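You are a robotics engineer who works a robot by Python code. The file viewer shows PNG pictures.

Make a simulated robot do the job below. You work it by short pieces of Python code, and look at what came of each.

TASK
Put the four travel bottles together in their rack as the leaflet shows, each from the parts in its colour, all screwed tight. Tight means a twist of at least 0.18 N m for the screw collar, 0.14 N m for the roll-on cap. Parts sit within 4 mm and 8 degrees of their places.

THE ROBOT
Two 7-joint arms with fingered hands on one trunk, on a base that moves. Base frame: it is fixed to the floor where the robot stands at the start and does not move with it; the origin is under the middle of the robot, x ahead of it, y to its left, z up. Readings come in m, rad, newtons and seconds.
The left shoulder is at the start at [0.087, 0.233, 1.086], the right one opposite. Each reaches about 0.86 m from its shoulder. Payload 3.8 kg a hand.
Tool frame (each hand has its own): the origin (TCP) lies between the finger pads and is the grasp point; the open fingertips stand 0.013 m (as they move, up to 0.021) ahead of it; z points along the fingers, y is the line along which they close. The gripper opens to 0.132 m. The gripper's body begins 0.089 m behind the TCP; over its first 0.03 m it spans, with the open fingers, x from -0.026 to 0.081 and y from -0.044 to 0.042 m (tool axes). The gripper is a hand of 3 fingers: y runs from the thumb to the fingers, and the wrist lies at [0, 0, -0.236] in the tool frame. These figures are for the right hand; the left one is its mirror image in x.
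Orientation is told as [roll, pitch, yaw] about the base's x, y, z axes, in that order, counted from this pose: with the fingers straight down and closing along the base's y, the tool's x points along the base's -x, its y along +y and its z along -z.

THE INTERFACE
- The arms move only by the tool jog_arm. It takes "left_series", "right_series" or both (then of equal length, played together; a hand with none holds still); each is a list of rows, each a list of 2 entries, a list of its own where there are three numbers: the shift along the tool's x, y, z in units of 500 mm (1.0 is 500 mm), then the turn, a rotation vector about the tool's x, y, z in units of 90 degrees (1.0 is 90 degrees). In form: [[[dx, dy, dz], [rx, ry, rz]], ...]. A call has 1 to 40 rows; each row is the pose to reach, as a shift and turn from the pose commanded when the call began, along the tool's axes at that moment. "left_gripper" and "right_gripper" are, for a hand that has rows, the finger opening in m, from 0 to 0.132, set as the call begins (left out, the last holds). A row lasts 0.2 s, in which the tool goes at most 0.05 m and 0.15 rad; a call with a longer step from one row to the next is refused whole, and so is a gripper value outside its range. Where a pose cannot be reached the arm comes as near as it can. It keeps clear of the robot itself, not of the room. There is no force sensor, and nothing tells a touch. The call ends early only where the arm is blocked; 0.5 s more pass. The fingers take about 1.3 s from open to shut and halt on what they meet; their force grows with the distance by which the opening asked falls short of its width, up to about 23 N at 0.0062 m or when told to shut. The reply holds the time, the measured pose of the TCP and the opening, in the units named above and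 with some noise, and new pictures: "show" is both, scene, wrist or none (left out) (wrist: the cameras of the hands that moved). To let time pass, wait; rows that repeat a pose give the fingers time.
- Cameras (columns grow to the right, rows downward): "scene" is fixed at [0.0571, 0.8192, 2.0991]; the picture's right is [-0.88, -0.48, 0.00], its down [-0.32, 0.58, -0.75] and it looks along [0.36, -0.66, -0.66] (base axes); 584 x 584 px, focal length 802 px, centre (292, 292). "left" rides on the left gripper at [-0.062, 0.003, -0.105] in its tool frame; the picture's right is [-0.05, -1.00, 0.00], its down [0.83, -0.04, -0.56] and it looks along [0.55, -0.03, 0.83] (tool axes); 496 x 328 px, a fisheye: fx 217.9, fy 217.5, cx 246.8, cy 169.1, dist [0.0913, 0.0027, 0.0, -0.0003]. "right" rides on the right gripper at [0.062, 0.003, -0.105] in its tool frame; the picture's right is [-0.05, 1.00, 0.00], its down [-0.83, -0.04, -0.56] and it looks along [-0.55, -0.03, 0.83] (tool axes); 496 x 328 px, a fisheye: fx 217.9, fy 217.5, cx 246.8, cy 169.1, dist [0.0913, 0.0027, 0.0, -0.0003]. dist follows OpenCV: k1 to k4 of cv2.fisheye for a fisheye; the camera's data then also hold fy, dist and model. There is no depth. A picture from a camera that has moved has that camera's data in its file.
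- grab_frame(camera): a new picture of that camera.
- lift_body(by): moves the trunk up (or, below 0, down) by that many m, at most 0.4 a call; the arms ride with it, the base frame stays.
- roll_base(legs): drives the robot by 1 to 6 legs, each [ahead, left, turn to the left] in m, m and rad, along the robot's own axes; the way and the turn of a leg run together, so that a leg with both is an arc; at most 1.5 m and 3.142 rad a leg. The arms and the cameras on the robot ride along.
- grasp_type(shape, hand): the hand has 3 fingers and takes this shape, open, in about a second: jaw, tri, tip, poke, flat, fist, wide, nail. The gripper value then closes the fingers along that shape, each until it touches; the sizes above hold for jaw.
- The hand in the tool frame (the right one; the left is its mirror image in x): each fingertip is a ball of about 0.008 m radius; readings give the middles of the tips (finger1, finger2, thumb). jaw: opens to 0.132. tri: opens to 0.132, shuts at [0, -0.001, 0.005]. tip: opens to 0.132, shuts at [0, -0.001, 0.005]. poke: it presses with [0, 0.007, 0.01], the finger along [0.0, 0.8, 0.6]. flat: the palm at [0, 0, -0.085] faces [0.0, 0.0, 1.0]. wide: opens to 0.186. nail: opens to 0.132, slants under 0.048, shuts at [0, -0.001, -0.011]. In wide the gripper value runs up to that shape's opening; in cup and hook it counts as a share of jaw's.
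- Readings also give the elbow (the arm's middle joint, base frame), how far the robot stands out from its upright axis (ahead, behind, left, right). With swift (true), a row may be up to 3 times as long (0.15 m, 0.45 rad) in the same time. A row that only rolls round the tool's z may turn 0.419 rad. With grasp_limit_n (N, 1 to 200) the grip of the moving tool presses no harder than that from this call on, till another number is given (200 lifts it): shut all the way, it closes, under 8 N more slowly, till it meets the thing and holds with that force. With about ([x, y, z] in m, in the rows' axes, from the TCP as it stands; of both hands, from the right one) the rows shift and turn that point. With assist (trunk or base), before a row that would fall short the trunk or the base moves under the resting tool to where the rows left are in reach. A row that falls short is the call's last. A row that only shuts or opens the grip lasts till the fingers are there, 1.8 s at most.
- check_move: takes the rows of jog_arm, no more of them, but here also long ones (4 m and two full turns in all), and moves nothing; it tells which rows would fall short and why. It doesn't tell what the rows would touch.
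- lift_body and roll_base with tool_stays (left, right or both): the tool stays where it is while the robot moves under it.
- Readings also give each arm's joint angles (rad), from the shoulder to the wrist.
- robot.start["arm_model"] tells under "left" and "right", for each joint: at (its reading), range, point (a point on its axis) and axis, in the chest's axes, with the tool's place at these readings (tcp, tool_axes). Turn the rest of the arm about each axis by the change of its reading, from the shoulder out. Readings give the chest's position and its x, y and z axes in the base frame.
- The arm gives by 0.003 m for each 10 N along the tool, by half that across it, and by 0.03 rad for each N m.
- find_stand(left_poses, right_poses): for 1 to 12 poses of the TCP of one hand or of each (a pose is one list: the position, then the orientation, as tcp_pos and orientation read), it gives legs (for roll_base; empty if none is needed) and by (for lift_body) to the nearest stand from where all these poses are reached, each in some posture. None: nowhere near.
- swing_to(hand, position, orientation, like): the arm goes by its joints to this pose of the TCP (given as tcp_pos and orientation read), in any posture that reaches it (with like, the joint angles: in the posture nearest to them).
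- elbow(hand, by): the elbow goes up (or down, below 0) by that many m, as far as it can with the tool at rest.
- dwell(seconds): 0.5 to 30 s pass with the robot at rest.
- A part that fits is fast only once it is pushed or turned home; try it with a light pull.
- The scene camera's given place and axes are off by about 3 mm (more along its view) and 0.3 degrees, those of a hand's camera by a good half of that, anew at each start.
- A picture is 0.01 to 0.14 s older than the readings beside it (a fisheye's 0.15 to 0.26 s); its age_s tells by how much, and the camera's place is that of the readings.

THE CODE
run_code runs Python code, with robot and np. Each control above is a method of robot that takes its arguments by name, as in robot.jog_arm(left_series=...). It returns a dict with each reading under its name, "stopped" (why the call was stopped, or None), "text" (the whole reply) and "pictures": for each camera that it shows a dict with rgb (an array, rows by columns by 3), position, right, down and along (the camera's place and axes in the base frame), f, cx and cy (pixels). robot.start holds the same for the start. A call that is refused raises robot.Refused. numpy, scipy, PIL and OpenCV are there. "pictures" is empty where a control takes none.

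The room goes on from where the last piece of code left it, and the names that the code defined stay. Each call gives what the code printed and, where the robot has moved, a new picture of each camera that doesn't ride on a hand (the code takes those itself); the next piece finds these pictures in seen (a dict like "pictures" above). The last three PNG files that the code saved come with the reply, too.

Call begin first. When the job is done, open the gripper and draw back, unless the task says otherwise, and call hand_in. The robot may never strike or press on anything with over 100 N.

Request:
begin()

```text
The code runs in /workdir/runs/start0.
time: 0.0
left_tcp_pos: [0.4401, -0.0015, 1.0362]
left_orientation: [-0.001, 0.001, 0.001]
left_opening: 0.1319
left_shape: jaw
left_fingertips: [[-0.0116, 0.0737, 0.0051], [0.0124, 0.0741, 0.0053], [0.0005, -0.0755, 0.0037]]
left_joint angles: [2.229, 0.724, -1.063, 1.662, -1.267, 1.861, -0.059]
left_elbow: [0.3903, 0.2814, 1.1792]
right_tcp_pos: [0.3483, -0.4157, 1.0478]
right_orientation: [0.0, 0.001, 0.0]
right_opening: 0.1318
right_shape: jaw
right_fingertips: [[0.0128, 0.0747, 0.0045], [-0.012, 0.0743, 0.0055], [-0.0003, -0.0751, 0.0046]]
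right_joint angles: [0.08, 1.806, 0.976, 1.934, 2.005, -2.011, -0.935]
right_elbow: [0.1178, -0.5516, 1.1454]
trunk travel left (down, up): [-0.375, 0.107]
robot x, y, heading: [-0.0019, 0.0015, 0.004]
stands out: [0.527, 0.28, 0.343, 0.62]
chest position: [0.041, -0.001, 1.0732]
chest axes: [[0.8929, 0.0, -0.4503], [0.0, 1.0, 0.0], [0.4503, 0.0, 0.8929]]
at 0 s; pictures: scene
```

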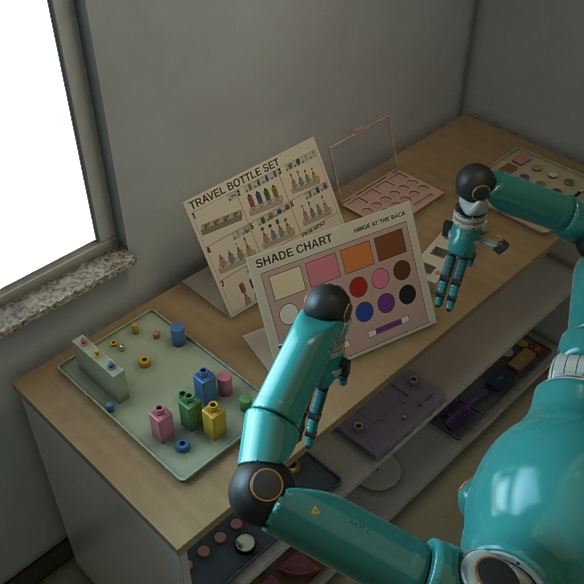

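```python
from PIL import Image
import json
print(robot.start.keys())
print(robot.start['arm_model'])
for c in ['scene','left','right']:
    r=robot.grab_frame(camera=c)
    p=r['pictures'][c]
    print({k:v for k,v in p.items() if k!='rgb'})
    im=Image.fromarray(p['rgb'])
    im=im.resize((im.width*2,im.height*2),Image.LANCZOS)
    im.save(f'{c}.png')
print(r['text'])
```

```text
dict_keys(['stopped', 'text', 'time', 'left_tcp_pos', 'left_orientation', 'left_opening', 'left_shape', 'left_fingertips', 'left_joint angles', 'left_elbow', 'right_tcp_pos', 'right_orientation', 'right_opening', 'right_shape', 'right_fingertips', 'right_joint angles', 'right_elbow', 'trunk travel left (down, up)', 'robot x, y, heading', 'stands out', 'chest position', 'chest axes', 'pictures', 'arm_model'])
{'left': {'at': [2.22809, 0.72484, -1.06325, 1.66138, -1.26781, 1.8607, -0.05917], 'range': [[-1.15192, 2.96706], [-0.40143, 2.56563], [-2.56563, 2.56563], [0.03491, 2.51327], [-2.86234, 2.86234], [-2.00713, 2.00713], [-3.00197, 3.00197]], 'point': [[0.02, 0.1739, 0.0], [0.0362, 0.2332, 0.0314], [0.1059, 0.2554, 0.0946], [0.2683, 0.2793, 0.2522], [0.2822, 0.1925, 0.2993], [0.2667, -0.001, 0.3564], [0.2914, -0.0011, 0.3073]], 'axis': [[0.0, -0.9553, -0.2955], [-0.6109, -0.234, 0.7563], [-0.7213, -0.2293, -0.6536], [0.6925, -0.2548, -0.6749], [0.0769, 0.9563, -0.2821], [0.8912, 0.0609, 0.4495], [-0.4504, 0.0007, 0.8928]], 'slides': [False, False, False, False, False, False, False], 'tcp': [0.3731, -0.0012, 0.1453], 'tool_axes': [[-0.8928, -0.0018, -0.4504], [-0.0013, 1.0, -0.0014], [0.4504, -0.0007, -0.8928]]}, 'right': {'at': [0.08046, 1.80642, 0.97546, 1.93348, 2.00608, -2.00992, -0.93462], 'range': [[-1.15192, 2.96706], [-0.40143, 2.56563], [-2.56563, 2.56563], [0.03491, 2.51327], [-2.86234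, 2.86234], [-2.00713, 2.00713], [-3.00197, 3.00197]], 'point': [[0.02, -0.1739, 0.0], [0.0216, -0.2429, 0.0001], [0.0221, -0.3369, 0.0227], [0.0379, -0.5503, 0.1004], [0.0869, -0.5238, 0.1831], [0.1797, -0.4151, 0.3264], [0.2045, -0.4151, 0.2773]], 'axis': [[0.0, -0.9553, 0.2955], [-0.9968, -0.0237, -0.0767], [0.0052, -0.9723, 0.2336], [-0.8703, 0.1107, 0.4799], [0.4586, 0.5374, 0.7077], [0.5298, -0.8048, 0.2677], [0.4507, -0.0003, -0.8927]], 'slides': [False, False, False, False, False, False, False], 'tcp': [0.2862, -0.4152, 0.1154], 'tool_axes': [[-0.8927, 0.0007, -0.4507], [0.0007, 1.0, 0.0], [0.4507, -0.0003, -0.8927]]}}
{'position': array([0.0571, 0.8192, 2.0991]), 'right': array([-0.878 , -0.4787,  0.    ]), 'down': array([-0.3165,  0.5806, -0.7502]), 'along': array([ 0.3591, -0.6586, -0.6612]), 'f': 802.3, 'cx': 292.0, 'cy': 292.0, 'age_s': 0.092}
{'position': array([0.5019, 0.0013, 1.1407]), 'right': array([ 0.0536, -0.9986, -0.    ]), 'down': array([-0.8303, -0.0446,  0.5557]), 'along': array([-0.5548, -0.0297, -0.8314]), 'f': 217.9, 'cx': 246.8, 'cy': 169.1, 'fy': 217.5, 'dist': array([ 0.0913,  0.0027,  0.    , -0.0003]), 'model': 'fisheye', 'age_s': 0.236}
{'position': array([ 0.2866, -0.4117,  1.1541]), 'right': array([ 5.170e-02,  9.986e-01, -6.000e-04]), 'down': array([ 0.831 , -0.0427,  0.5547]), 'along': array([ 0.5539, -0.0292, -0.8321]), 'f': 217.9, 'cx': 246.8, 'cy': 169.1, 'fy': 217.5, 'dist': array([ 0.0913,  0.0027,  0.    , -0.0003]), 'model': 'fisheye', 'age_s': 0.238}
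taken
at 0 s; pictures: scene.png, left.png, right.png
```

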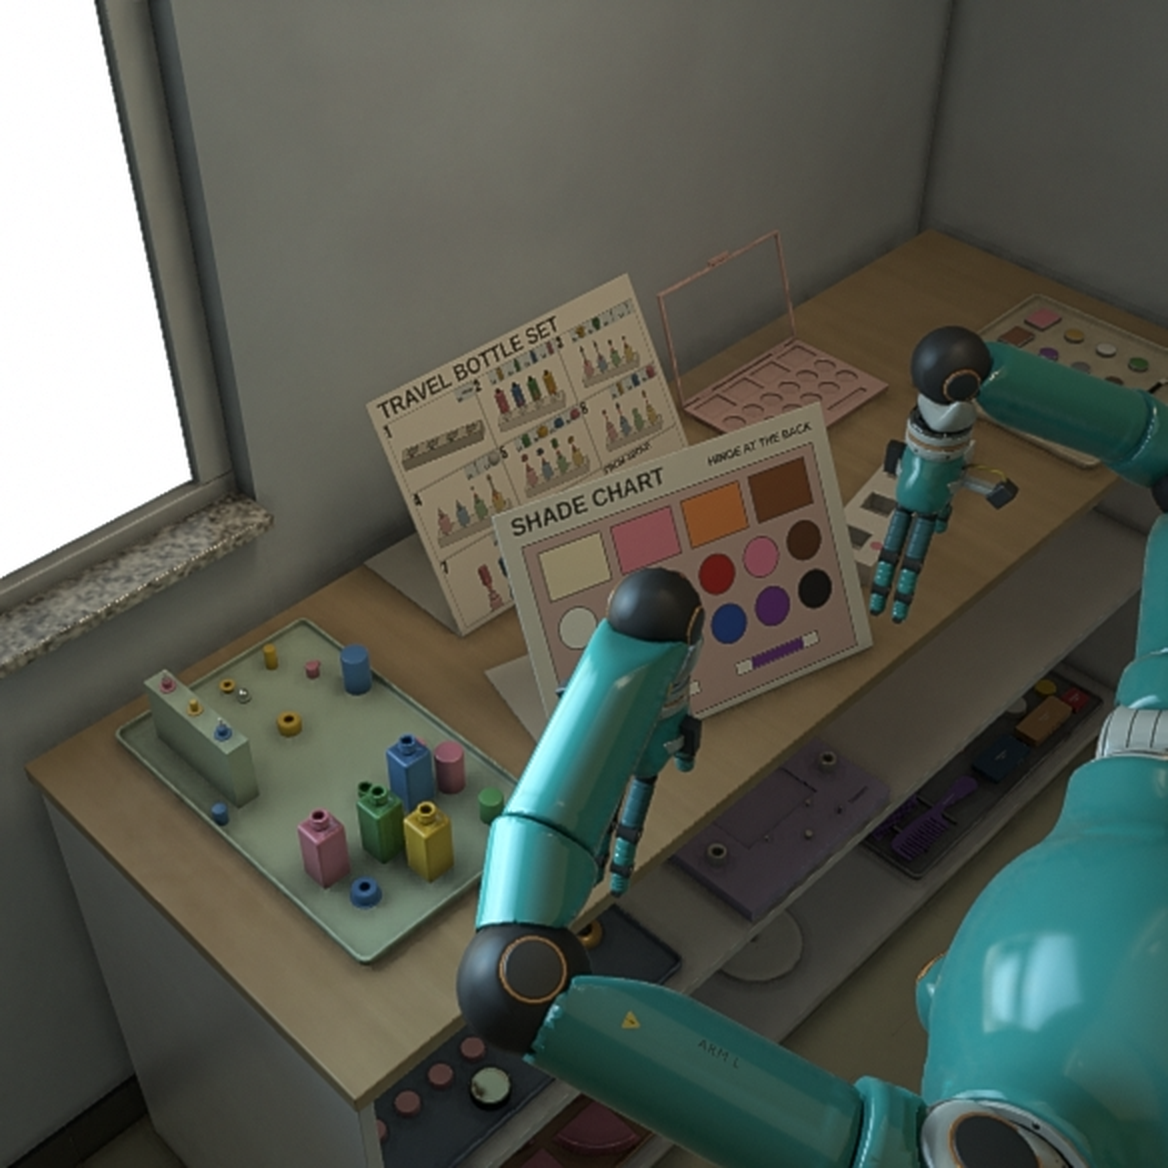

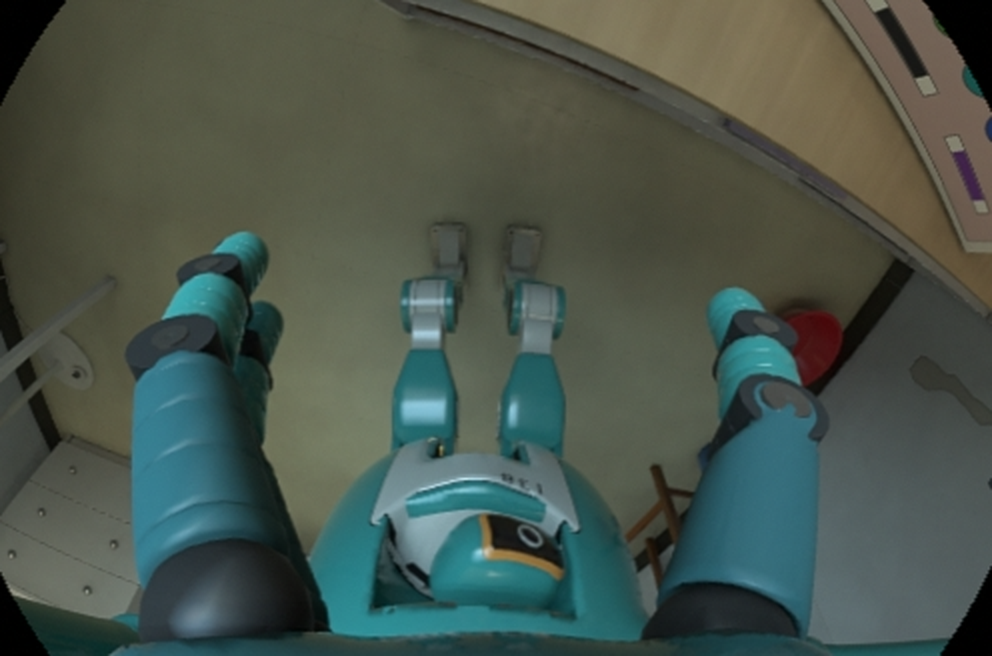

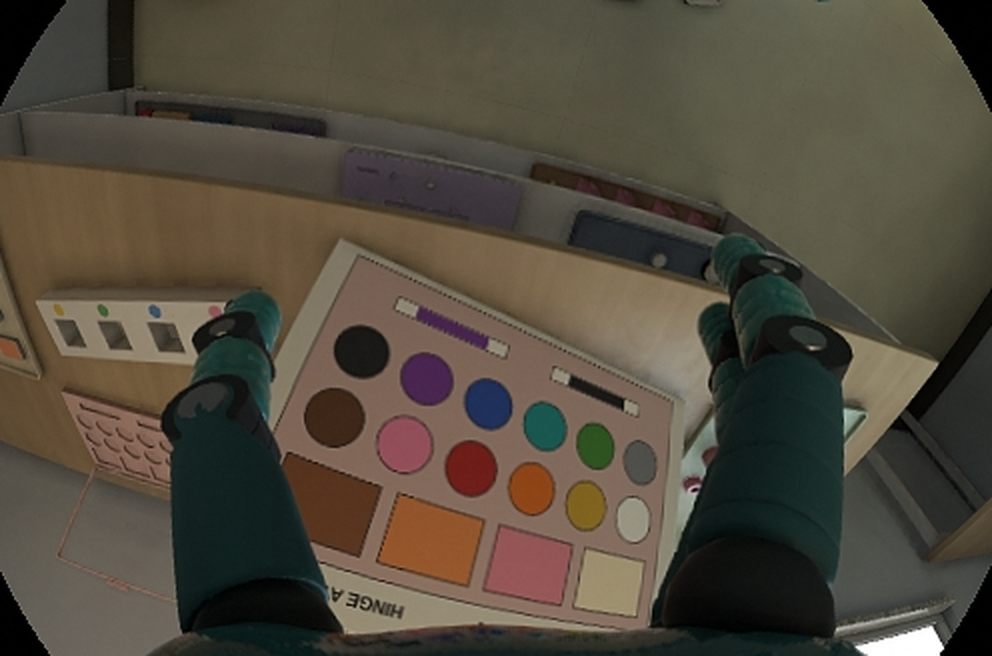

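```python
import cv2, pickle, time
from scipy.spatial.transform import Rotation as Rot
np.set_printoptions(precision=4,suppress=True,linewidth=160)
def ray(p,u,v):
    if p.get('model')=='fisheye':
        x=(u-p['cx'])/p['f']; y=(v-p['cy'])/p['fy']
        td=np.hypot(x,y); k=p['dist']; t=td
        for _ in range(20):
            f=t*(1+k[0]*t**2+k[1]*t**4+k[2]*t**6+k[3]*t**8)-td
            t-=f/(1+3*k[0]*t**2+5*k[1]*t**4+7*k[2]*t**6+9*k[3]*t**8)
        s=np.sin(t)/td if td>1e-9 else 1
        d=x*s*p['right']+y*s*p['down']+np.cos(t)*p['along']
    else:
        d=(u-p['cx'])/p['f']*p['right']+(v-p['cy'])/p['f']*p['down']+p['along']
    return np.array(p['position']),d/np.linalg.norm(d)
def proj(p,X):
    X=np.asarray(X,float); D=X-p['position']
    x=D@p['right'];y=D@p['down'];z=D@p['along']
    if p.get('model')=='fisheye':
        r=np.hypot(x,y); t=np.arctan2(r,z); k=p['dist']
        td=t*(1+k[0]*t**2+k[1]*t**4+k[2]*t**6+k[3]*t**8)
        s=td/np.maximum(r,1e-12)
        return np.stack([p['cx']+p['f']*x*s,p['cy']+p['fy']*y*s],-1)
    return np.stack([p['cx']+p['f']*x/z,p['cy']+p['f']*y/z],-1)
def onz(p,u,v,z):
    o,d=ray(p,u,v); return o+d*(z-o[2])/d[2]
def tri(obs):
    A=np.zeros((3,3));b=np.zeros(3)
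    rs=[ray(*o) for o in obs]
    for o,d in rs:
        M=np.eye(3)-np.outer(d,d);A+=M;b+=M@o
    X=np.linalg.solve(A,b)
    return X,[round(float(np.linalg.norm(np.cross(X-o,d))),4) for o,d in rs]
def grab(c):
    return robot.grab_frame(camera=c)['pictures'][c]
S0=grab('scene');R0=grab('right');L0=grab('left')
print('corner',tri([(S0,873/2,648/2),(R0,341/2,238/2)]))
print('purple',tri([(S0,772/2,605/2),(R0,426/2,379/2)]))
print('table corner',tri([(S0,358/2,1099/2),(R0,936/2,358/2)]))
print('rack pink',tri([(S0,876/2,546/2),(R0,215/2,312/2)]))
im=Image.fromarray(S0['rgb'])
im.crop((170,125,360,325)).resize((1140,1200),Image.LANCZOS).save('a.png')
im.crop((45,295,275,495)).resize((1150,1000),Image.LANCZOS).save('b.png')
```

```text
corner (array([ 0.4176, -0.562 ,  0.7764]), [0.0001, 0.0001])
purple (array([ 0.5209, -0.4829,  0.8627]), [0.0008, 0.0008])
table corner (array([0.6135, 0.2254, 0.7729]), [0.0038, 0.0038])
rack pink (array([ 0.4729, -0.7087,  0.8042]), [0.0005, 0.0005])
at 0 s; pictures: a.png, b.png
```

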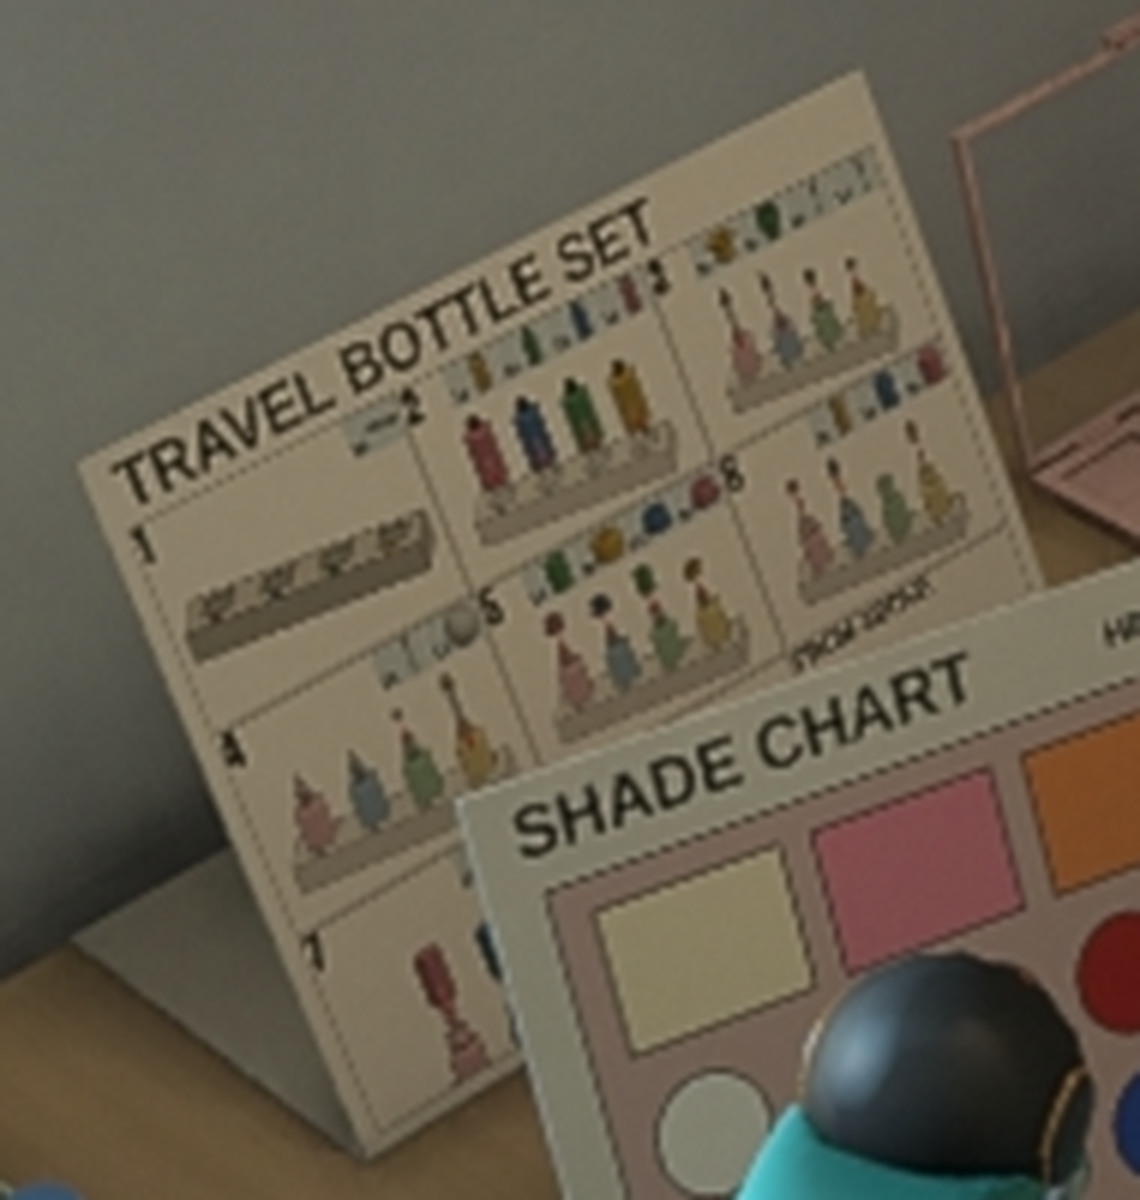

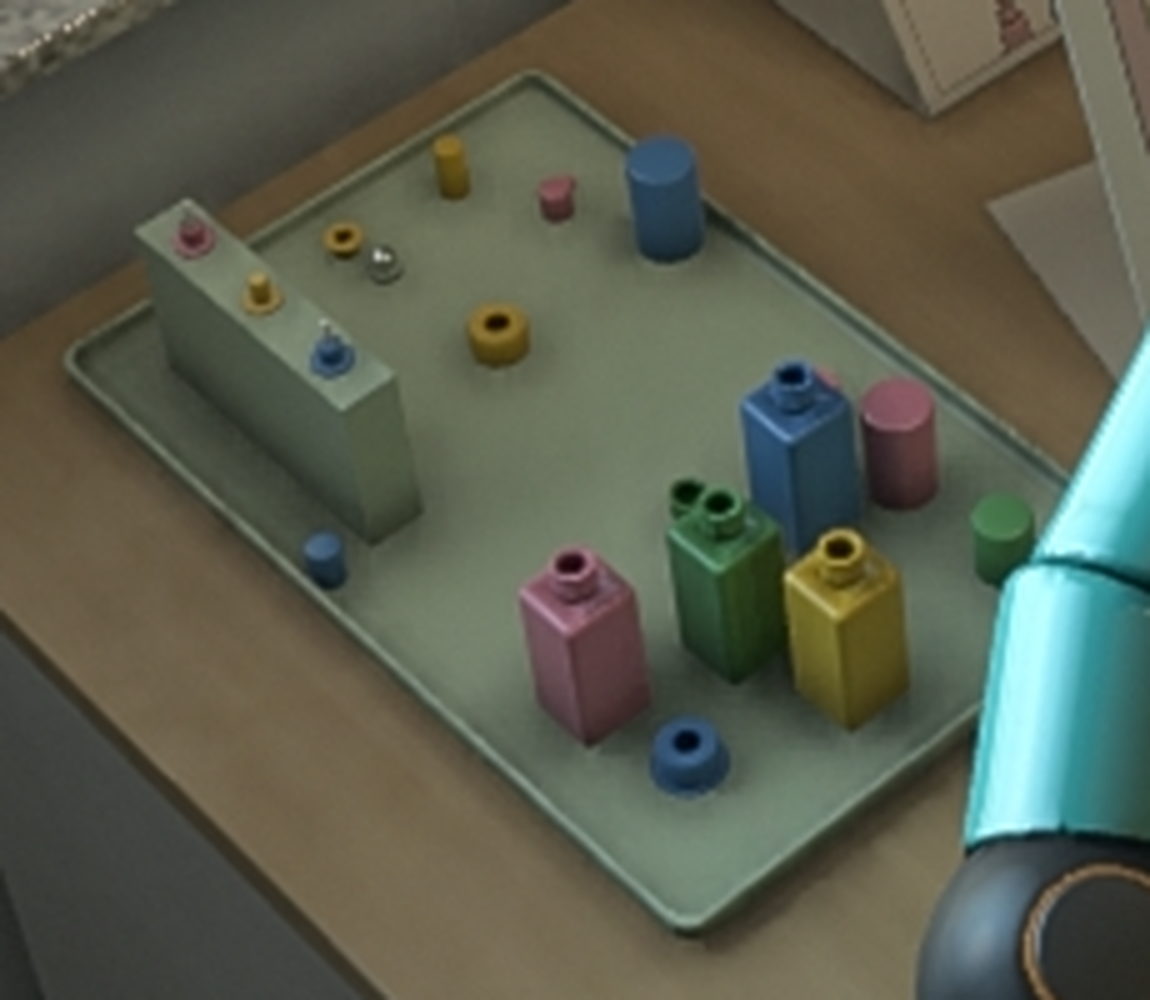

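```python
from PIL import ImageDraw
ZT=0.775
for n,(u,v) in dict(FL=(358,1099),BL=(25,770),BR=(930,230),F2=(1120,484),trayFL=(365,963),trayBL=(117,737),trayBR=(303,620),chartL=(486,673),chartR=(873,648),leafFL=(463,635),leafBL=(365,563)).items():
    print(n,onz(S0,u/2,v/2,ZT))
FL=onz(S0,358/2,1099/2,ZT);F2=onz(S0,560,242,ZT)
d=FL-F2;print(np.degrees(np.arctan2(d[1],d[0])))
print('chart top L',tri([(S0,492/2,516/2),(R0,655/2,640/2)]))
def topdown(p,x0,x1,y0,y1,z,res,T=None):
    xs=np.arange(x1,x0,-res);ys=np.arange(y1,y0,-res)
    X,Y=np.meshgrid(xs,ys,indexing='ij')
    P=np.stack([X,Y,np.full_like(X,z)],-1)
    if T is not None: P=T(P)
    uv=proj(p,P).astype(np.float32)
    return cv2.remap(p['rgb'],uv[...,0],uv[...,1],cv2.INTER_CUBIC)
im=Image.fromarray(topdown(S0,-0.2,1.3,-1.5,0.5,ZT,0.002));D=ImageDraw.Draw(im)
for x in np.arange(-0.2,1.31,0.2):
    D.line([(0,(1.3-x)/.002),(1000,(1.3-x)/.002)],fill='yellow');D.text((2,(1.3-x)/.002),f'{x:.1f}')
for y in np.arange(-1.4,0.5,0.2):
    D.line([((0.5-y)/.002,0),((0.5-y)/.002,750)],fill='yellow');D.text(((0.5-y)/.002+2,2),f'{y:.1f}')
im.save('a.png')
```

```text
FL [0.6167 0.2249 0.775 ]
BL [1.169  0.0679 0.775 ]
BR [ 0.6971 -1.5579  0.775 ]
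F2 [ 0.2414 -1.0226  0.775 ]
trayFL [0.6954 0.0988 0.775 ]
trayBL [ 1.1132 -0.0191  0.775 ]
trayBR [ 1.0448 -0.2778  0.775 ]
chartL [ 0.8016 -0.3059  0.775 ]
chartR [ 0.4179 -0.5634  0.775 ]
leafFL [ 0.8597 -0.3483  0.775 ]
leafBL [ 1.0391 -0.4022  0.775 ]
73.25915083777525
chart top L (array([ 0.7649, -0.2799,  1.0242]), [0.0159, 0.0159])
at 0 s; pictures: a.png
```

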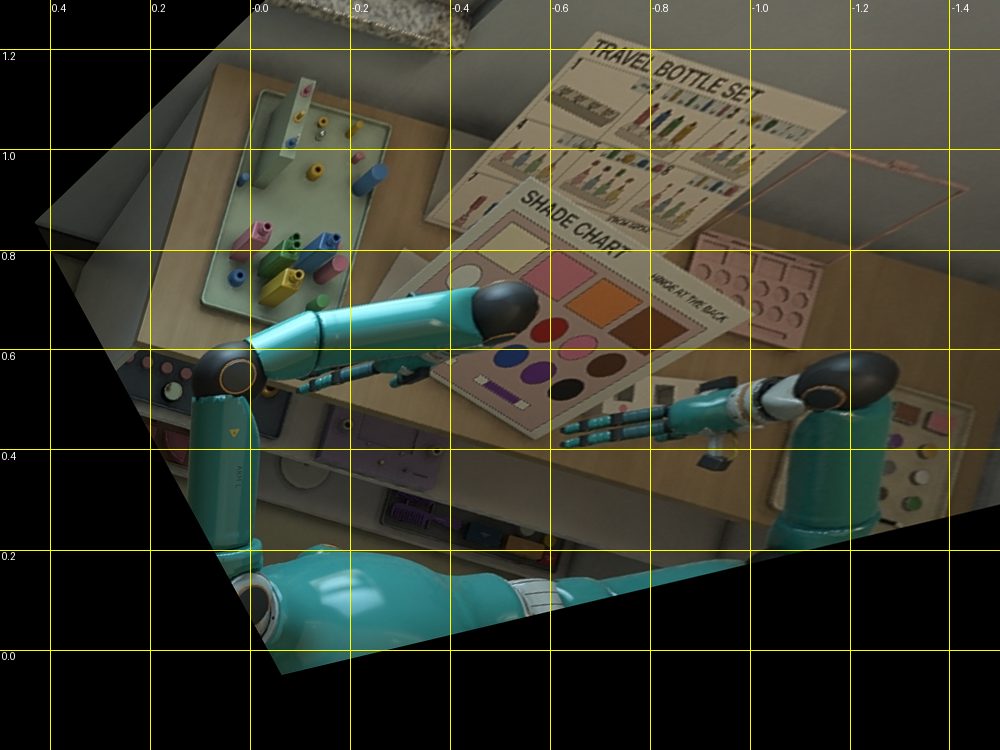

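```python
import datetime; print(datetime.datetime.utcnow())
TH=np.radians(-16.7); O=np.array([0.6167,0.2249,0])
RT=Rot.from_euler('z',TH).as_matrix()
def W(p): return np.asarray(p,float)@RT.T+O      # table->base
def Tb(p): return (np.asarray(p,float)-O)@RT     # base->table
RD=np.diag([-1.,1,-1])
def o2R(o): return Rot.from_euler('xyz',o).as_matrix()@RD
def R2o(R): return Rot.from_matrix(R@RD).as_euler('xyz')
ST=dict(robot.start)
def upd(r):
    for k,v in r.items():
        if k not in('pictures',): ST[k]=v
    if r.get('stopped'): print('STOPPED:',r['stopped'])
    return r
def pose(h): return np.array(ST[h+'_tcp_pos']),o2R(ST[h+'_orientation'])
AM=robot.start['arm_model']
def fk(h,q,full=False):
    m=AM[h];R=np.eye(3);t=np.zeros(3);pts=[];axs=[]
    for i in range(7):
        a=np.array(m['axis'][i]);a/=np.linalg.norm(a);p=np.array(m['point'][i])
        pts.append(R@p+t);axs.append(R@a)
        Ri=Rot.from_rotvec(a*(q[i]-m['at'][i])).as_matrix()
        t=t+R@(p-Ri@p);R=R@Ri
    P=R@np.array(m['tcp'])+t;Q=R@np.array(m['tool_axes']).T
    return (P,Q,np.array(pts),np.array(axs)) if full else (P,Q)
def chest(): return np.array(ST['chest position']),np.array(ST['chest axes']).T
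for h in('left','right'):
    c,C=chest();P,Q,pts,_=fk(h,ST[h+'_joint angles'],True)
    print(h,c+C@P,R2o(C@Q));print(pts@C.T+c)
r=robot.dwell(seconds=0.5);print(r['text'])
xs=[robot.dwell(seconds=0.5) for i in range(8)]
for k in['left_tcp_pos','left_orientation','left_opening','robot x, y, heading','left_joint angles']:
    a=np.array([x[k] for x in xs]);print(k,a.mean(0),a.std(0))
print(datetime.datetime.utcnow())
```

```text
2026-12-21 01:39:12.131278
left [ 0.439  -0.0025  1.0352] [-0.0004 -0.0002  0.0001]
[[ 0.0589  0.1729  1.0642]
 [ 0.0875  0.2322  1.085 ]
 [ 0.1782  0.2543  1.1101]
 [ 0.3941  0.278   1.1778]
 [ 0.4276  0.1911  1.2136]
 [ 0.4391 -0.0024  1.2716]
 [ 0.439  -0.0025  1.2166]]
right [ 0.3483 -0.4165  1.0473] [-0.0016 -0.0002 -0.0005]
[[ 0.0589 -0.1749  1.0642]
 [ 0.0603 -0.2439  1.0636]
 [ 0.0709 -0.3379  1.0835]
 [ 0.12   -0.5513  1.1457]
 [ 0.201  -0.5248  1.1975]
 [ 0.3483 -0.4161  1.2836]
 [ 0.3483 -0.4162  1.2286]]
time: 0.5
left_tcp_pos: [0.44, -0.0014, 1.0361]
left_orientation: [-0.001, 0.001, 0.001]
left_opening: 0.1319
left_shape: jaw
left_fingertips: [[-0.0116, 0.0737, 0.0051], [0.0124, 0.0741, 0.0053], [0.0005, -0.0755, 0.0037]]
left_joint angles: [2.229, 0.724, -1.063, 1.662, -1.267, 1.861, -0.059]
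left_elbow: [0.3903, 0.2814, 1.1792]
right_tcp_pos: [0.3482, -0.4157, 1.0478]
right_orientation: [0.0, 0.001, 0.0]
right_opening: 0.1318
right_shape: jaw
right_fingertips: [[0.0128, 0.0747, 0.0045], [-0.012, 0.0743, 0.0055], [-0.0003, -0.0751, 0.0046]]
right_joint angles: [0.08, 1.806, 0.976, 1.934, 2.005, -2.011, -0.934]
right_elbow: [0.1178, -0.5516, 1.1454]
trunk travel left (down, up): [-0.375, 0.107]
robot x, y, heading: [-0.0019, 0.0015, 0.004]
stands out: [0.527, 0.28, 0.343, 0.62]
chest position: [0.041, -0.001, 1.0732]
chest axes: [[0.8929, 0.0, -0.4503], [0.0, 1.0, 0.0], [0.4503, 0.0, 0.8929]]
left_tcp_pos [ 0.4401 -0.0015  1.0362] [0. 0. 0.]
left_orientation [-0.001  0.001  0.001] [0. 0. 0.]
left_opening 0.1319 0.0
robot x, y, heading [-0.0019  0.0015  0.004 ] [0. 0. 0.]
left_joint angles [ 2.229  0.724 -1.063  1.662 -1.267  1.861 -0.059] [0. 0. 0. 0. 0. 0. 0.]
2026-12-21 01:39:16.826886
at 5 s; pictures: scene
```

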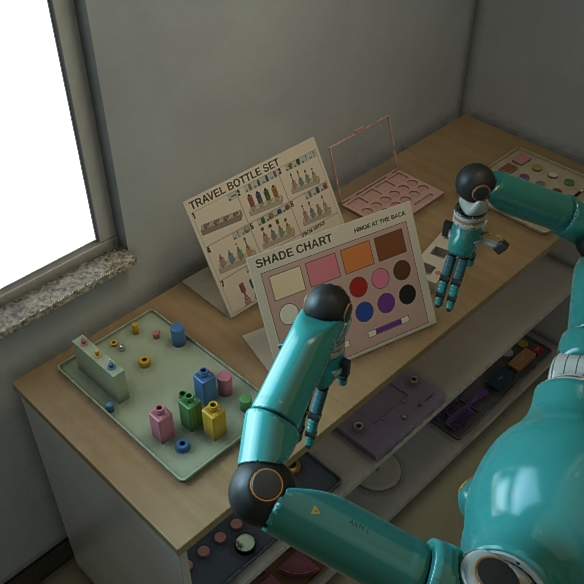

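```python
def Rt(yaw=0,tilt=0,tdir=0):
    # tool down, yawed (deg, table frame); then fingers tilted by tilt toward table heading tdir
    ax=np.array([np.sin(np.radians(tdir)),-np.cos(np.radians(tdir)),0])
    return RT@Rot.from_rotvec(ax*np.radians(tilt)).as_matrix()@Rot.from_euler('z',yaw,degrees=True).as_matrix()@RD
def mkrows(P0,R0,wps,step=0.04,astep=0.13):
    rows=[];Pa,Ra=P0,R0
    for Pb,Rb in wps:
        rv=Rot.from_matrix(Ra.T@Rb).as_rotvec()
        n=max(1,int(np.ceil(np.linalg.norm(Pb-Pa)/step-1e-6)),int(np.ceil(np.linalg.norm(rv)/astep-1e-6)))
        for i in range(1,n+1):
            P=Pa+(Pb-Pa)*i/n;R=Ra@Rot.from_rotvec(rv*i/n).as_matrix()
            rows.append([list(map(float,R0.T@(P-P0)/0.5)),list(map(float,Rot.from_matrix(R0.T@R).as_rotvec()/(np.pi/2)))])
        Pa,Ra=Pb,Rb
    return rows
def yawof(R):
    M=RT.T@R@RD; return np.degrees(Rot.from_matrix(M).as_euler('xyz'))
def rep(h):
    P,R=pose(h);print(h,'T',Tb(P),'rpy',yawof(R).round(1),'open',ST[h+'_opening'],'q',ST[h+'_joint angles'],'elb',Tb(ST[h+'_elbow']).round(3))
def move(h,P=None,R=None,step=0.04,astep=0.13,grip=None,via=(),quiet=False,**kw):
    P0,R0=pose(h)
    P=P0 if P is None else np.asarray(P,float);R=R0 if R is None else R
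    rows=mkrows(P0,R0,list(via)+[(P,R)],step,astep)
    a={h+'_series':rows}
    if grip is not None:a[h+'_gripper']=grip
    r=upd(robot.jog_arm(**a,**kw))
    P1,R1=pose(h);e=np.linalg.norm(P1-P);ea=Rot.from_matrix(R1.T@R).magnitude()
    if e>0.003 or ea>0.03: print('!! short',h,e,ea,r['text'][:300])
    if not quiet: rep(h)
    return r
def chk(h,P,R,via=()):
    P0,R0=pose(h)
    rows=mkrows(P0,R0,list(via)+[(np.asarray(P,float),R)])
    r=robot.check_move(**{h+'_series':rows});return r['text']
def basepose():
    x,y,a=ST['robot x, y, heading'];p=Tb([x,y,0]);return p[0],p[1],a-TH
def drive(u,v,a=0,**kw):
    u0,v0,a0=basepose()
    d=Rot.from_euler('z',-a0).apply([u-u0,v-v0,0])
    legs=[]
    if abs(a-a0)>0.02:
        legs=[[0,0,float(a-a0)]];d=Rot.from_euler('z',-a).apply([u-u0,v-v0,0])
    legs.append([float(d[0]),float(d[1]),0])
    r=upd(robot.roll_base(legs=legs,**kw));print('base',np.round(basepose(),3),ST['stands out'])
    return r
def save(p,name,k=2,rot=False,box=None):
    im=Image.fromarray(p['rgb'])
    if box: im=im.crop(box)
    im=im.resize((int(im.width*k),int(im.height*k)),Image.LANCZOS)
    if rot: im=im.rotate(180)
    im.save(name)
print(chk('left',[0.40,0.15,1.1],o2R([0,0,0])))
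print(chk('right',[0.40,-0.3,1.12],o2R([0,0,0])))
r=upd(robot.lift_body(by=0.08));print(r['text'])
```

```text
every row is in reach
left fingertips at the last pose, as now bent (base frame): [[0.411, 0.224, 1.095], [0.387, 0.224, 1.095], [0.399, 0.075, 1.096]]
every row is in reach
right fingertips at the last pose, as now bent (base frame): [[0.388, -0.225, 1.116], [0.412, -0.225, 1.116], [0.4, -0.374, 1.117]]
time: 6.2
left_tcp_pos: [0.4416, -0.0018, 1.1136]
left_orientation: [-0.001, 0.007, 0.002]
left_opening: 0.1319
left_shape: jaw
left_fingertips: [[-0.0116, 0.0737, 0.0051], [0.0124, 0.0741, 0.0053], [0.0005, -0.0755, 0.0037]]
left_joint angles: [1.967, 0.63, -1.044, 1.525, -1.344, 1.866, -0.183]
left_elbow: [0.3589, 0.2706, 1.2603]
right_tcp_pos: [0.3507, -0.4155, 1.1265]
right_orientation: [-0.004, 0.003, 0.001]
right_opening: 0.1318
right_shape: jaw
right_fingertips: [[0.0128, 0.0747, 0.0045], [-0.012, 0.0743, 0.0055], [-0.0003, -0.0751, 0.0046]]
right_joint angles: [0.15, 2.011, 0.442, 1.85, 2.08, -1.745, -1.084]
right_elbow: [0.0813, -0.5287, 1.2975]
trunk travel left (down, up): [-0.455, 0.027]
robot x, y, heading: [-0.0018, 0.0015, 0.004]
stands out: [0.529, 0.28, 0.338, 0.605]
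chest position: [0.0059, -0.0005, 1.1599]
chest axes: [[0.9706, 0.0001, -0.2406], [-0.0001, 1.0, 0.0002], [0.2406, -0.0002, 0.9706]]
at 6 s; pictures: scene
```

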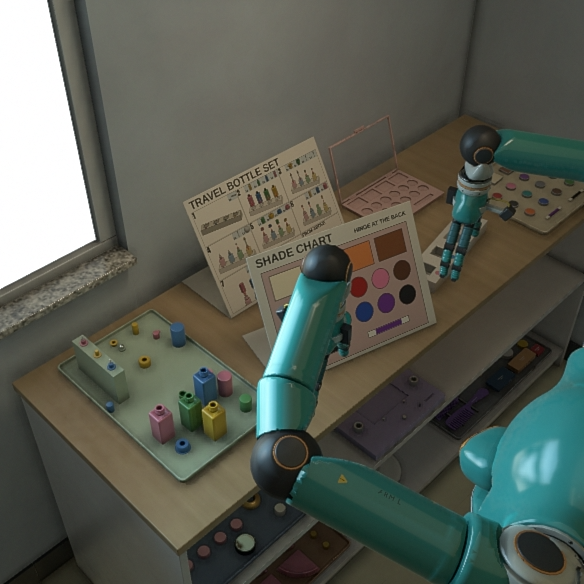

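```python
drive(-0.36,-0.50)
rep('left');rep('right')
save(grab('left'),'left.png');save(grab('right'),'right.png',rot=True)
```

```text
base [-0.36  -0.501 -0.004] [0.527, 0.28, 0.338, 0.605]
left T [ 0.0803 -0.5066  1.1168] rpy [-0.1  0.  -0.3] open 0.1319 q [1.97, 0.63, -1.042, 1.527, -1.342, 1.866, -0.182] elb [ 0.003 -0.23   1.258]
right T [-0.0131 -0.9177  1.1293] rpy [-0.1 -0.1 -0.3] open 0.1318 q [0.155, 2.004, 0.445, 1.854, 2.077, -1.751, -1.08] elb [-0.284 -1.029  1.298]
at 9 s; pictures: scene, left.png, right.png
```

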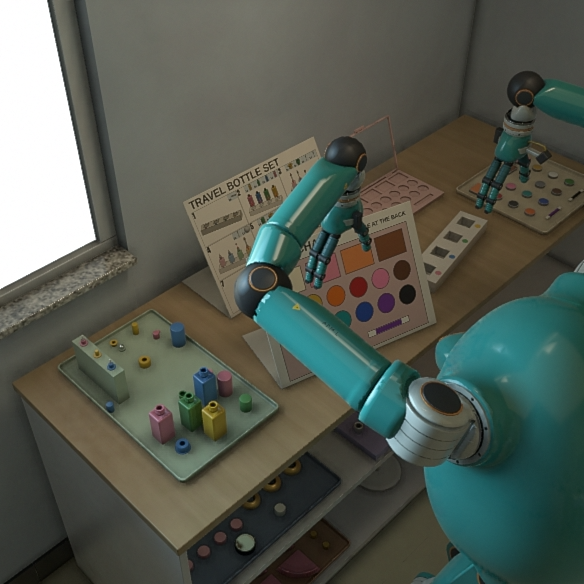

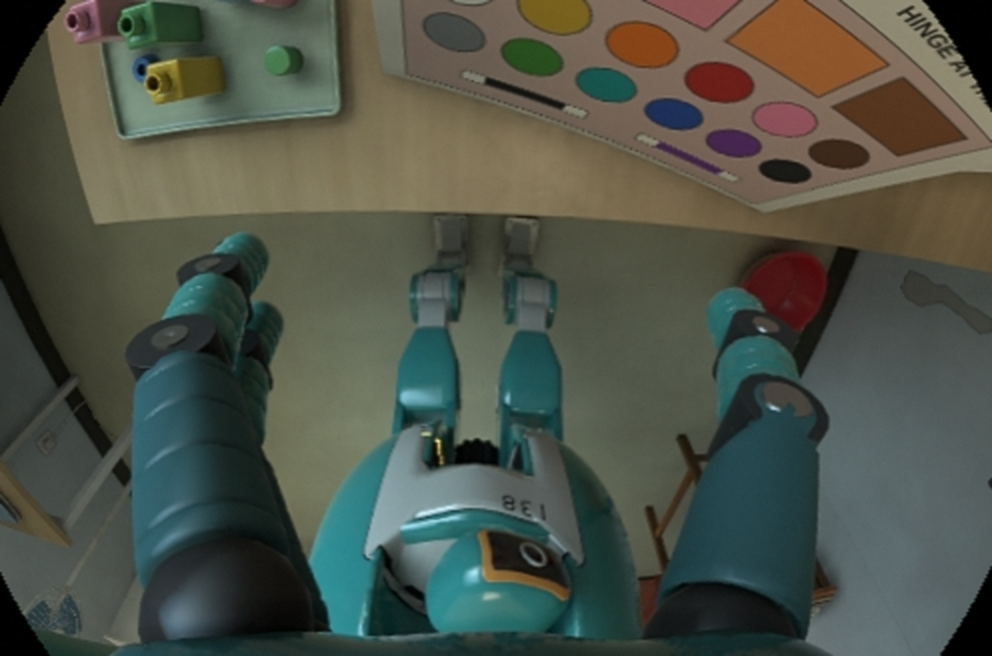

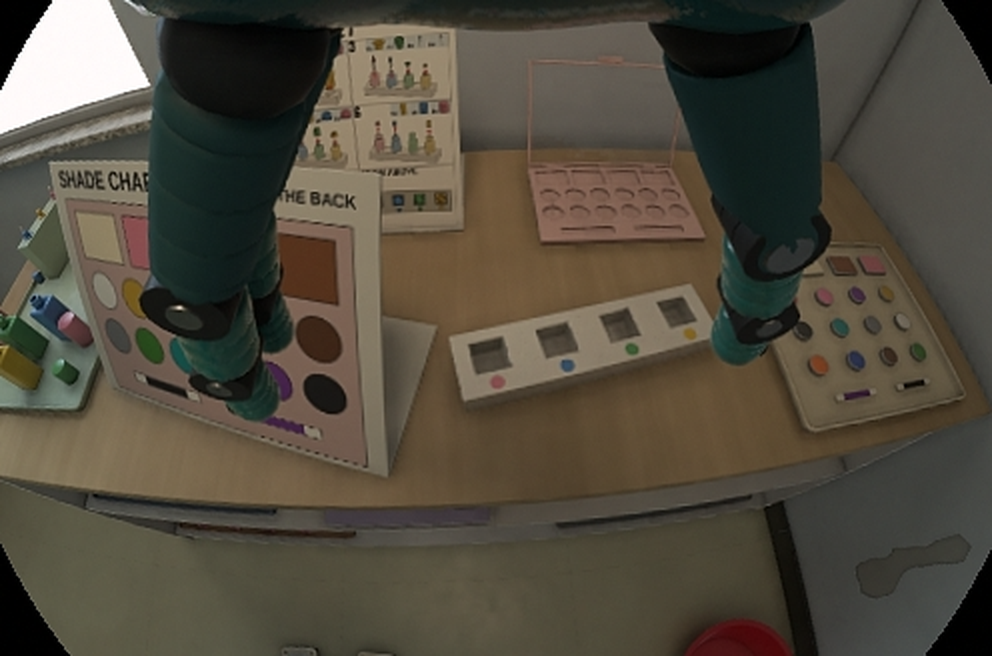

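```python
S1=grab('scene');L1=grab('left');R1=grab('right')
def rr(u,v): return (496-u/2-0.5,328-v/2-0.5)   # rotated 2x picture -> pixel
def nn(u,v,k=2): return (u/k-0.5+0.5/k,v/k-0.5+0.5/k)
print('bucket',[Tb(tri([(L0,*nn(800,345)),(L1,*nn(785,290))])[0]),Tb(onz(L1,*nn(785,290),0.15)),Tb(onz(R1,*rr(740,622),0.25))])
print('toe',Tb(onz(L1,*nn(450,217),0.02)),Tb(onz(L1,*nn(520,217),0.02)))
print('wall base',Tb(onz(L1,*nn(835,250),0)),Tb(onz(L1,*nn(790,350),0)))
for n,a,b in [('chartTR',(820,404),(379,173)),('chartTL',(492,516),(50,161)),('chartBR',(873,648),(388,475))]:
    X,e=tri([(S0,*nn(*a)),(R1,*rr(*b))]);print(n,Tb(X),e)
print('chart back',Tb(onz(R1,*rr(436,325),ZT)),'leaf BR',Tb(onz(R1,*rr(463,230),ZT)))
for n,b in dict(pink=(498,382),blue=(567,366),green=(632,349),yel=(690,334),c1=(449,336),c2=(461,402),c3=(693,284)).items():
    print(n,Tb(onz(R1,*rr(*b),0.804)))
print('knee', Tb(onz(L1,*nn(435,275),0.4)))
```

```text
bucket [array([-0.402 , -1.5116,  0.0394]), array([-0.3515, -1.4175,  0.15  ]), array([-0.2336, -1.4249,  0.25  ])]
toe [-0.2491 -0.3939  0.02  ] [-0.2405 -0.5926  0.02  ]
wall base [-0.2498 -1.6969  0.    ] [-0.6724 -1.6858  0.    ]
chartTR [ 0.1778 -0.8445  1.0438] [0.0009, 0.0009]
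chartTL [ 0.2862 -0.4387  1.0463] [0.0005, 0.0005]
chartBR [ 0.0338 -0.8065  0.7814] [0.0003, 0.0003]
chart back [ 0.2225 -0.8547  0.775 ] leaf BR [ 0.388  -0.8906  0.775 ]
pink [ 0.126  -0.9269  0.804 ]
blue [ 0.1407 -1.0047  0.804 ]
green [ 0.1572 -1.0842  0.804 ]
yel [ 0.1724 -1.163   0.804 ]
c1 [ 0.1876 -0.8738  0.804 ]
c2 [ 0.1047 -0.8864  0.804 ]
c3 [ 0.2482 -1.1921  0.804 ]
knee [-0.2521 -0.3967  0.4   ]
at 9 s; pictures: none, as the robot has not moved
```

```python
move('left',W([0.05,-0.25,1.12]),Rt(0))
move('right',W([0.08,-0.72,1.15]),Rt(0,20))
drive(-0.25,-0.47)
print(chk('right',W([0.36,-0.69,1.10]),Rt(0,20)))
move('right',W([0.34,-0.69,1.13]),Rt(0,20))
move('right',W([0.37,-0.69,1.06]),Rt(0,20))
p=grab('right');save(p,'right.png',k=3,rot=True)
```

```text
!! short left 0.003506793324971749 0.008165689597561077 time: 11.2
left_tcp_pos: [0.5938, -0.0258, 1.1188]
left_orientation: [-0.003, 0.001, -0.299]
left_opening: 0.1319
left_shape: jaw
left_fingertips: [[-0.0116, 0.0737, 0.0051], [0.0124, 0.0741, 0.0053], [0.0005, -0.0755, 0.0037]]
left_joint angles: [1.861, 1.422, -1.101, 1.932, -1.166, 1.803, -0.567]

left T [ 0.0501 -0.2467  1.1188] rpy [-0.2  0.1 -0.4] open 0.1319 q [1.861, 1.422, -1.101, 1.932, -1.166, 1.803, -0.567] elb [-0.125 -0.02   1.278]
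right T [ 0.0786 -0.7202  1.1488] rpy [ -0.1 -19.8  -0.3] open 0.1318 q [-0.216, 2.496, 0.84, 1.927, 2.121, -1.185, -0.674] elb [-0.22  -0.925  1.397]
STOPPED: stopped in leg 1: the robot was blocked (the scanner: something stands in the base's way); the commanded pose is now the measured one
base [-0.27  -0.476 -0.014] [0.495, 0.28, 0.551, 0.5]
right hand would fall short: row 3, 4, 5 (row 3: joint 2 at its end (1 is at the shoulder); short by 0.025 m and 0.0 rad; another posture of the arm reaches the last pose; with assist the robot looks for a place from which the rows are in reach)
right fingertips at the last pose, as now bent (base frame): [[0.774, -0.465, 1.092], [0.795, -0.472, 1.1], [0.742, -0.611, 1.097]]
!! short right 0.08574826025910834 0.004497783971911906 time: 18.8
left_tcp_pos: [0.6861, -0.0285, 1.117]
left_orientation: [-0.002, 0.004, -0.291]
left_opening: 0.1319
left_shape: jaw
left_fingertips: [[-0.0116, 0.0737, 0.0051], [0.0124, 0.0741, 0.0053], [0.0005, -0.0755, 0.0037]]
left_joint angles: [1.878, 1.424, -1.117, 1.932, -1.161, 1.799, -0.557]
l
right T [ 0.2548 -0.6956  1.1383] rpy [  0.2 -20.   -0.3] open 0.1318 q [-0.881, 2.555, 1.524, 1.581, 1.812, -1.421, -0.723] elb [-0.045 -0.896  1.322]
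!! short right 0.1375113566883485 0.004998288494682083 time: 19.3
left_tcp_pos: [0.6862, -0.0287, 1.1175]
left_orientation: [-0.002, 0.003, -0.291]
left_opening: 0.1319
left_shape: jaw
left_fingertips: [[-0.0116, 0.0737, 0.0051], [0.0124, 0.0741, 0.0053], [0.0005, -0.0755, 0.0037]]
left_joint angles: [1.878, 1.424, -1.115, 1.932, -1.161, 1.801, -0.557]

right T [ 0.2571 -0.6955  1.1383] rpy [  0.2 -20.1  -0.3] open 0.1318 q [-0.88, 2.557, 1.52, 1.576, 1.813, -1.419, -0.728] elb [-0.045 -0.896  1.322]
at 19 s; pictures: scene, right.png
```

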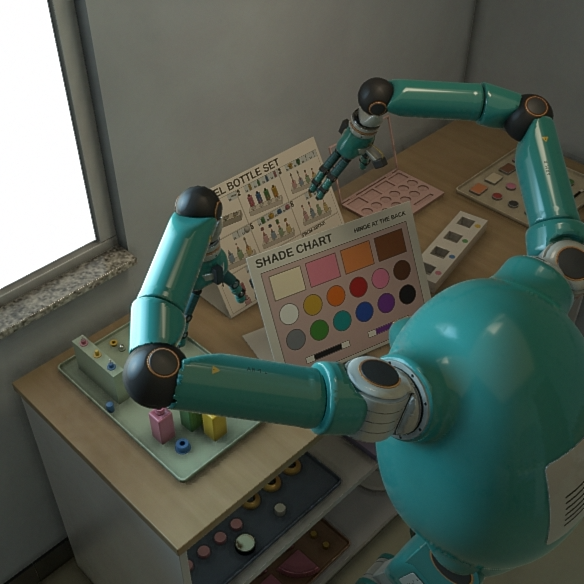

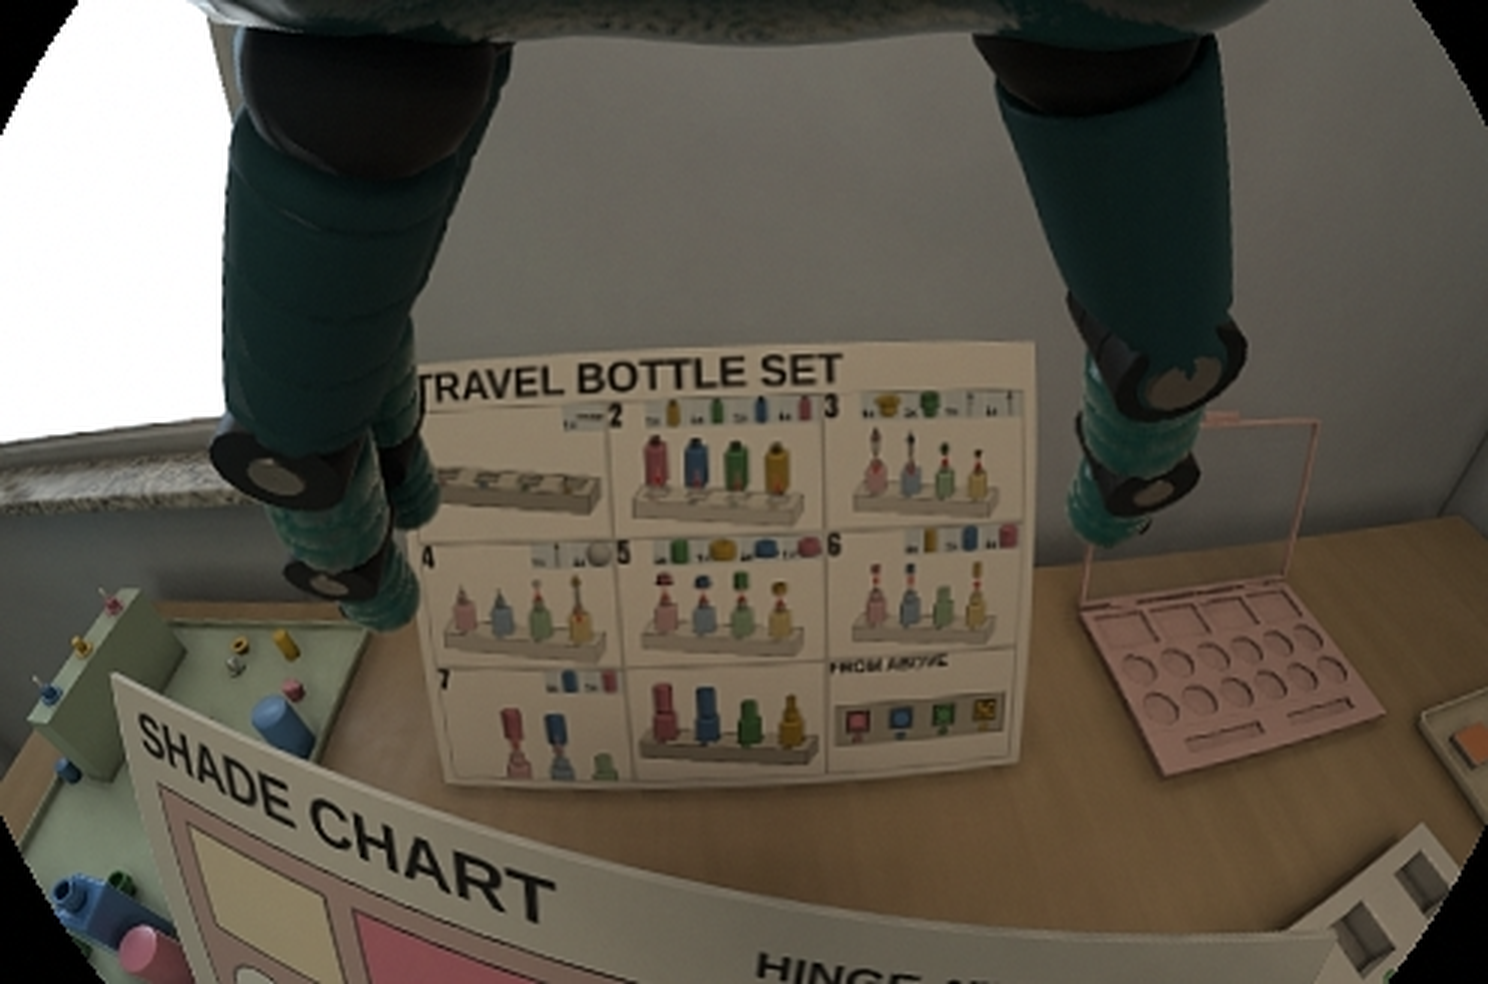

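```python
from scipy.optimize import least_squares
LO=np.array(AM['left']['range'])[:,0];HI=np.array(AM['left']['range'])[:,1]
def chestW():
    return np.array(ST['chest position']),np.array(ST['chest axes']).T
def ik(h,P,R,q0,ch=None,wq=0.02,marg=0.12):
    c,C=ch or chestW();Pc=C.T@(P-c);Rc=C.T@R;q0=np.array(q0,float)
    lo=LO+marg;hi=HI-marg
    def f(q):
        p,r=fk(h,q)
        return np.r_[(p-Pc)*30,Rot.from_matrix(Rc.T@r).as_rotvec()*10,wq*(q-q0)]
    s=least_squares(f,np.clip(q0,lo+1e-3,hi-1e-3),bounds=(lo,hi))
    p,r,pts,_=fk(h,s.x,True)
    return s.x,float(np.linalg.norm(p-Pc)),float(Rot.from_matrix(Rc.T@r).magnitude()),Tb(c+C@pts[3])
for q0 in ([1.8,1.0,-1.1,1.2,2.0,-1.5,0],[1.2,1.0,-0.6,1.2,2.0,-1.5,0],[1.8,1.0,-1.1,1.2,-1.2,1.5,2.5]):
  for P,R in [([0.257,-0.695,1.138],Rt(0,20)),([0.39,-0.69,1.04],Rt(0,25))]:
    print(ik('right',W(P),R,q0))
print(Tb(ST['chest position']),ST['trunk travel left (down, up)'])
```

```text
(array([ 1.9168,  1.2421, -1.1391,  1.7678,  1.6314, -1.6288, -0.6025]), 9.239876332094555e-07, 3.235093377790285e-06, array([ 0.0017, -0.9229,  1.2763]))
(array([ 1.8276,  1.0052, -1.3377,  1.3625,  1.4485, -1.3021, -0.7856]), 8.573469730881212e-07, 3.2587931252677357e-06, array([ 0.0531, -0.8714,  1.2346]))
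(array([ 1.6811,  1.1255, -0.7736,  1.7585,  1.4793, -1.8434, -0.6066]), 3.272550178054531e-07, 3.5119152613011808e-06, array([ 0.026 , -0.9142,  1.2229]))
(array([ 1.6406,  0.9373, -0.997 ,  1.3572,  1.2505, -1.482 , -0.8271]), 1.2233711651589183e-06, 3.7462354676278795e-06, array([ 0.0606, -0.8694,  1.1864]))
(array([ 1.9166,  1.2419, -1.1383,  1.7672, -1.5104,  1.6296,  2.5389]), 1.2563951805611126e-06, 3.4805265258127408e-06, array([ 0.0017, -0.9229,  1.2762]))
(array([ 1.8063,  1.0006, -1.3   ,  1.3616, -1.7139,  1.3221,  2.3531]), 4.708183654851999e-07, 2.8874349870319654e-06, array([ 0.054 , -0.8718,  1.2296]))
[-0.265  -0.4767  1.1604] [-0.456, 0.025]
at 19 s; pictures: none, as the robot has not moved
```

```python
def swing(h,P,R,like):
    q,e,ea,el=ik(h,P,R,like)
    r=upd(robot.swing_to(hand=h,position=[float(x) for x in P],orientation=[float(x) for x in R2o(R)],like=[float(x) for x in q]))
    rep(h);return r
drive(-0.70,-0.47)
P,R=pose('right')
swing('right',P,R,[1.8,1.1,-1.1,1.76,1.6,-1.7,-0.6])
drive(-0.285,-0.47)
rep('right')
print(chk('right',W([0.39,-0.69,1.04]),Rt(0,25),via=[(W([0.37,-0.69,1.13]),Rt(0,25))]))
```

```text
base [-0.706 -0.471 -0.013] [0.55, 0.28, 0.551, 0.495]
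right T [-0.1828 -0.6914  1.1405] rpy [  0.3 -20.3  -0.3] open 0.1318 q [1.862, 1.229, -1.037, 1.777, 1.602, -1.684, -0.59] elb [-0.433 -0.921  1.264]
base [-0.284 -0.471 -0.01 ] [0.55, 0.28, 0.551, 0.514]
right T [ 0.2396 -0.6898  1.1388] rpy [  0.3 -20.2  -0.4] open 0.1318 q [1.861, 1.229, -1.037, 1.778, 1.602, -1.684, -0.59] elb [-0.007 -0.918  1.261]
every row is in reach
right fingertips at the last pose, as now bent (base frame): [[0.805, -0.475, 1.031], [0.825, -0.481, 1.042], [0.772, -0.621, 1.037]]
at 31 s; pictures: scene
```

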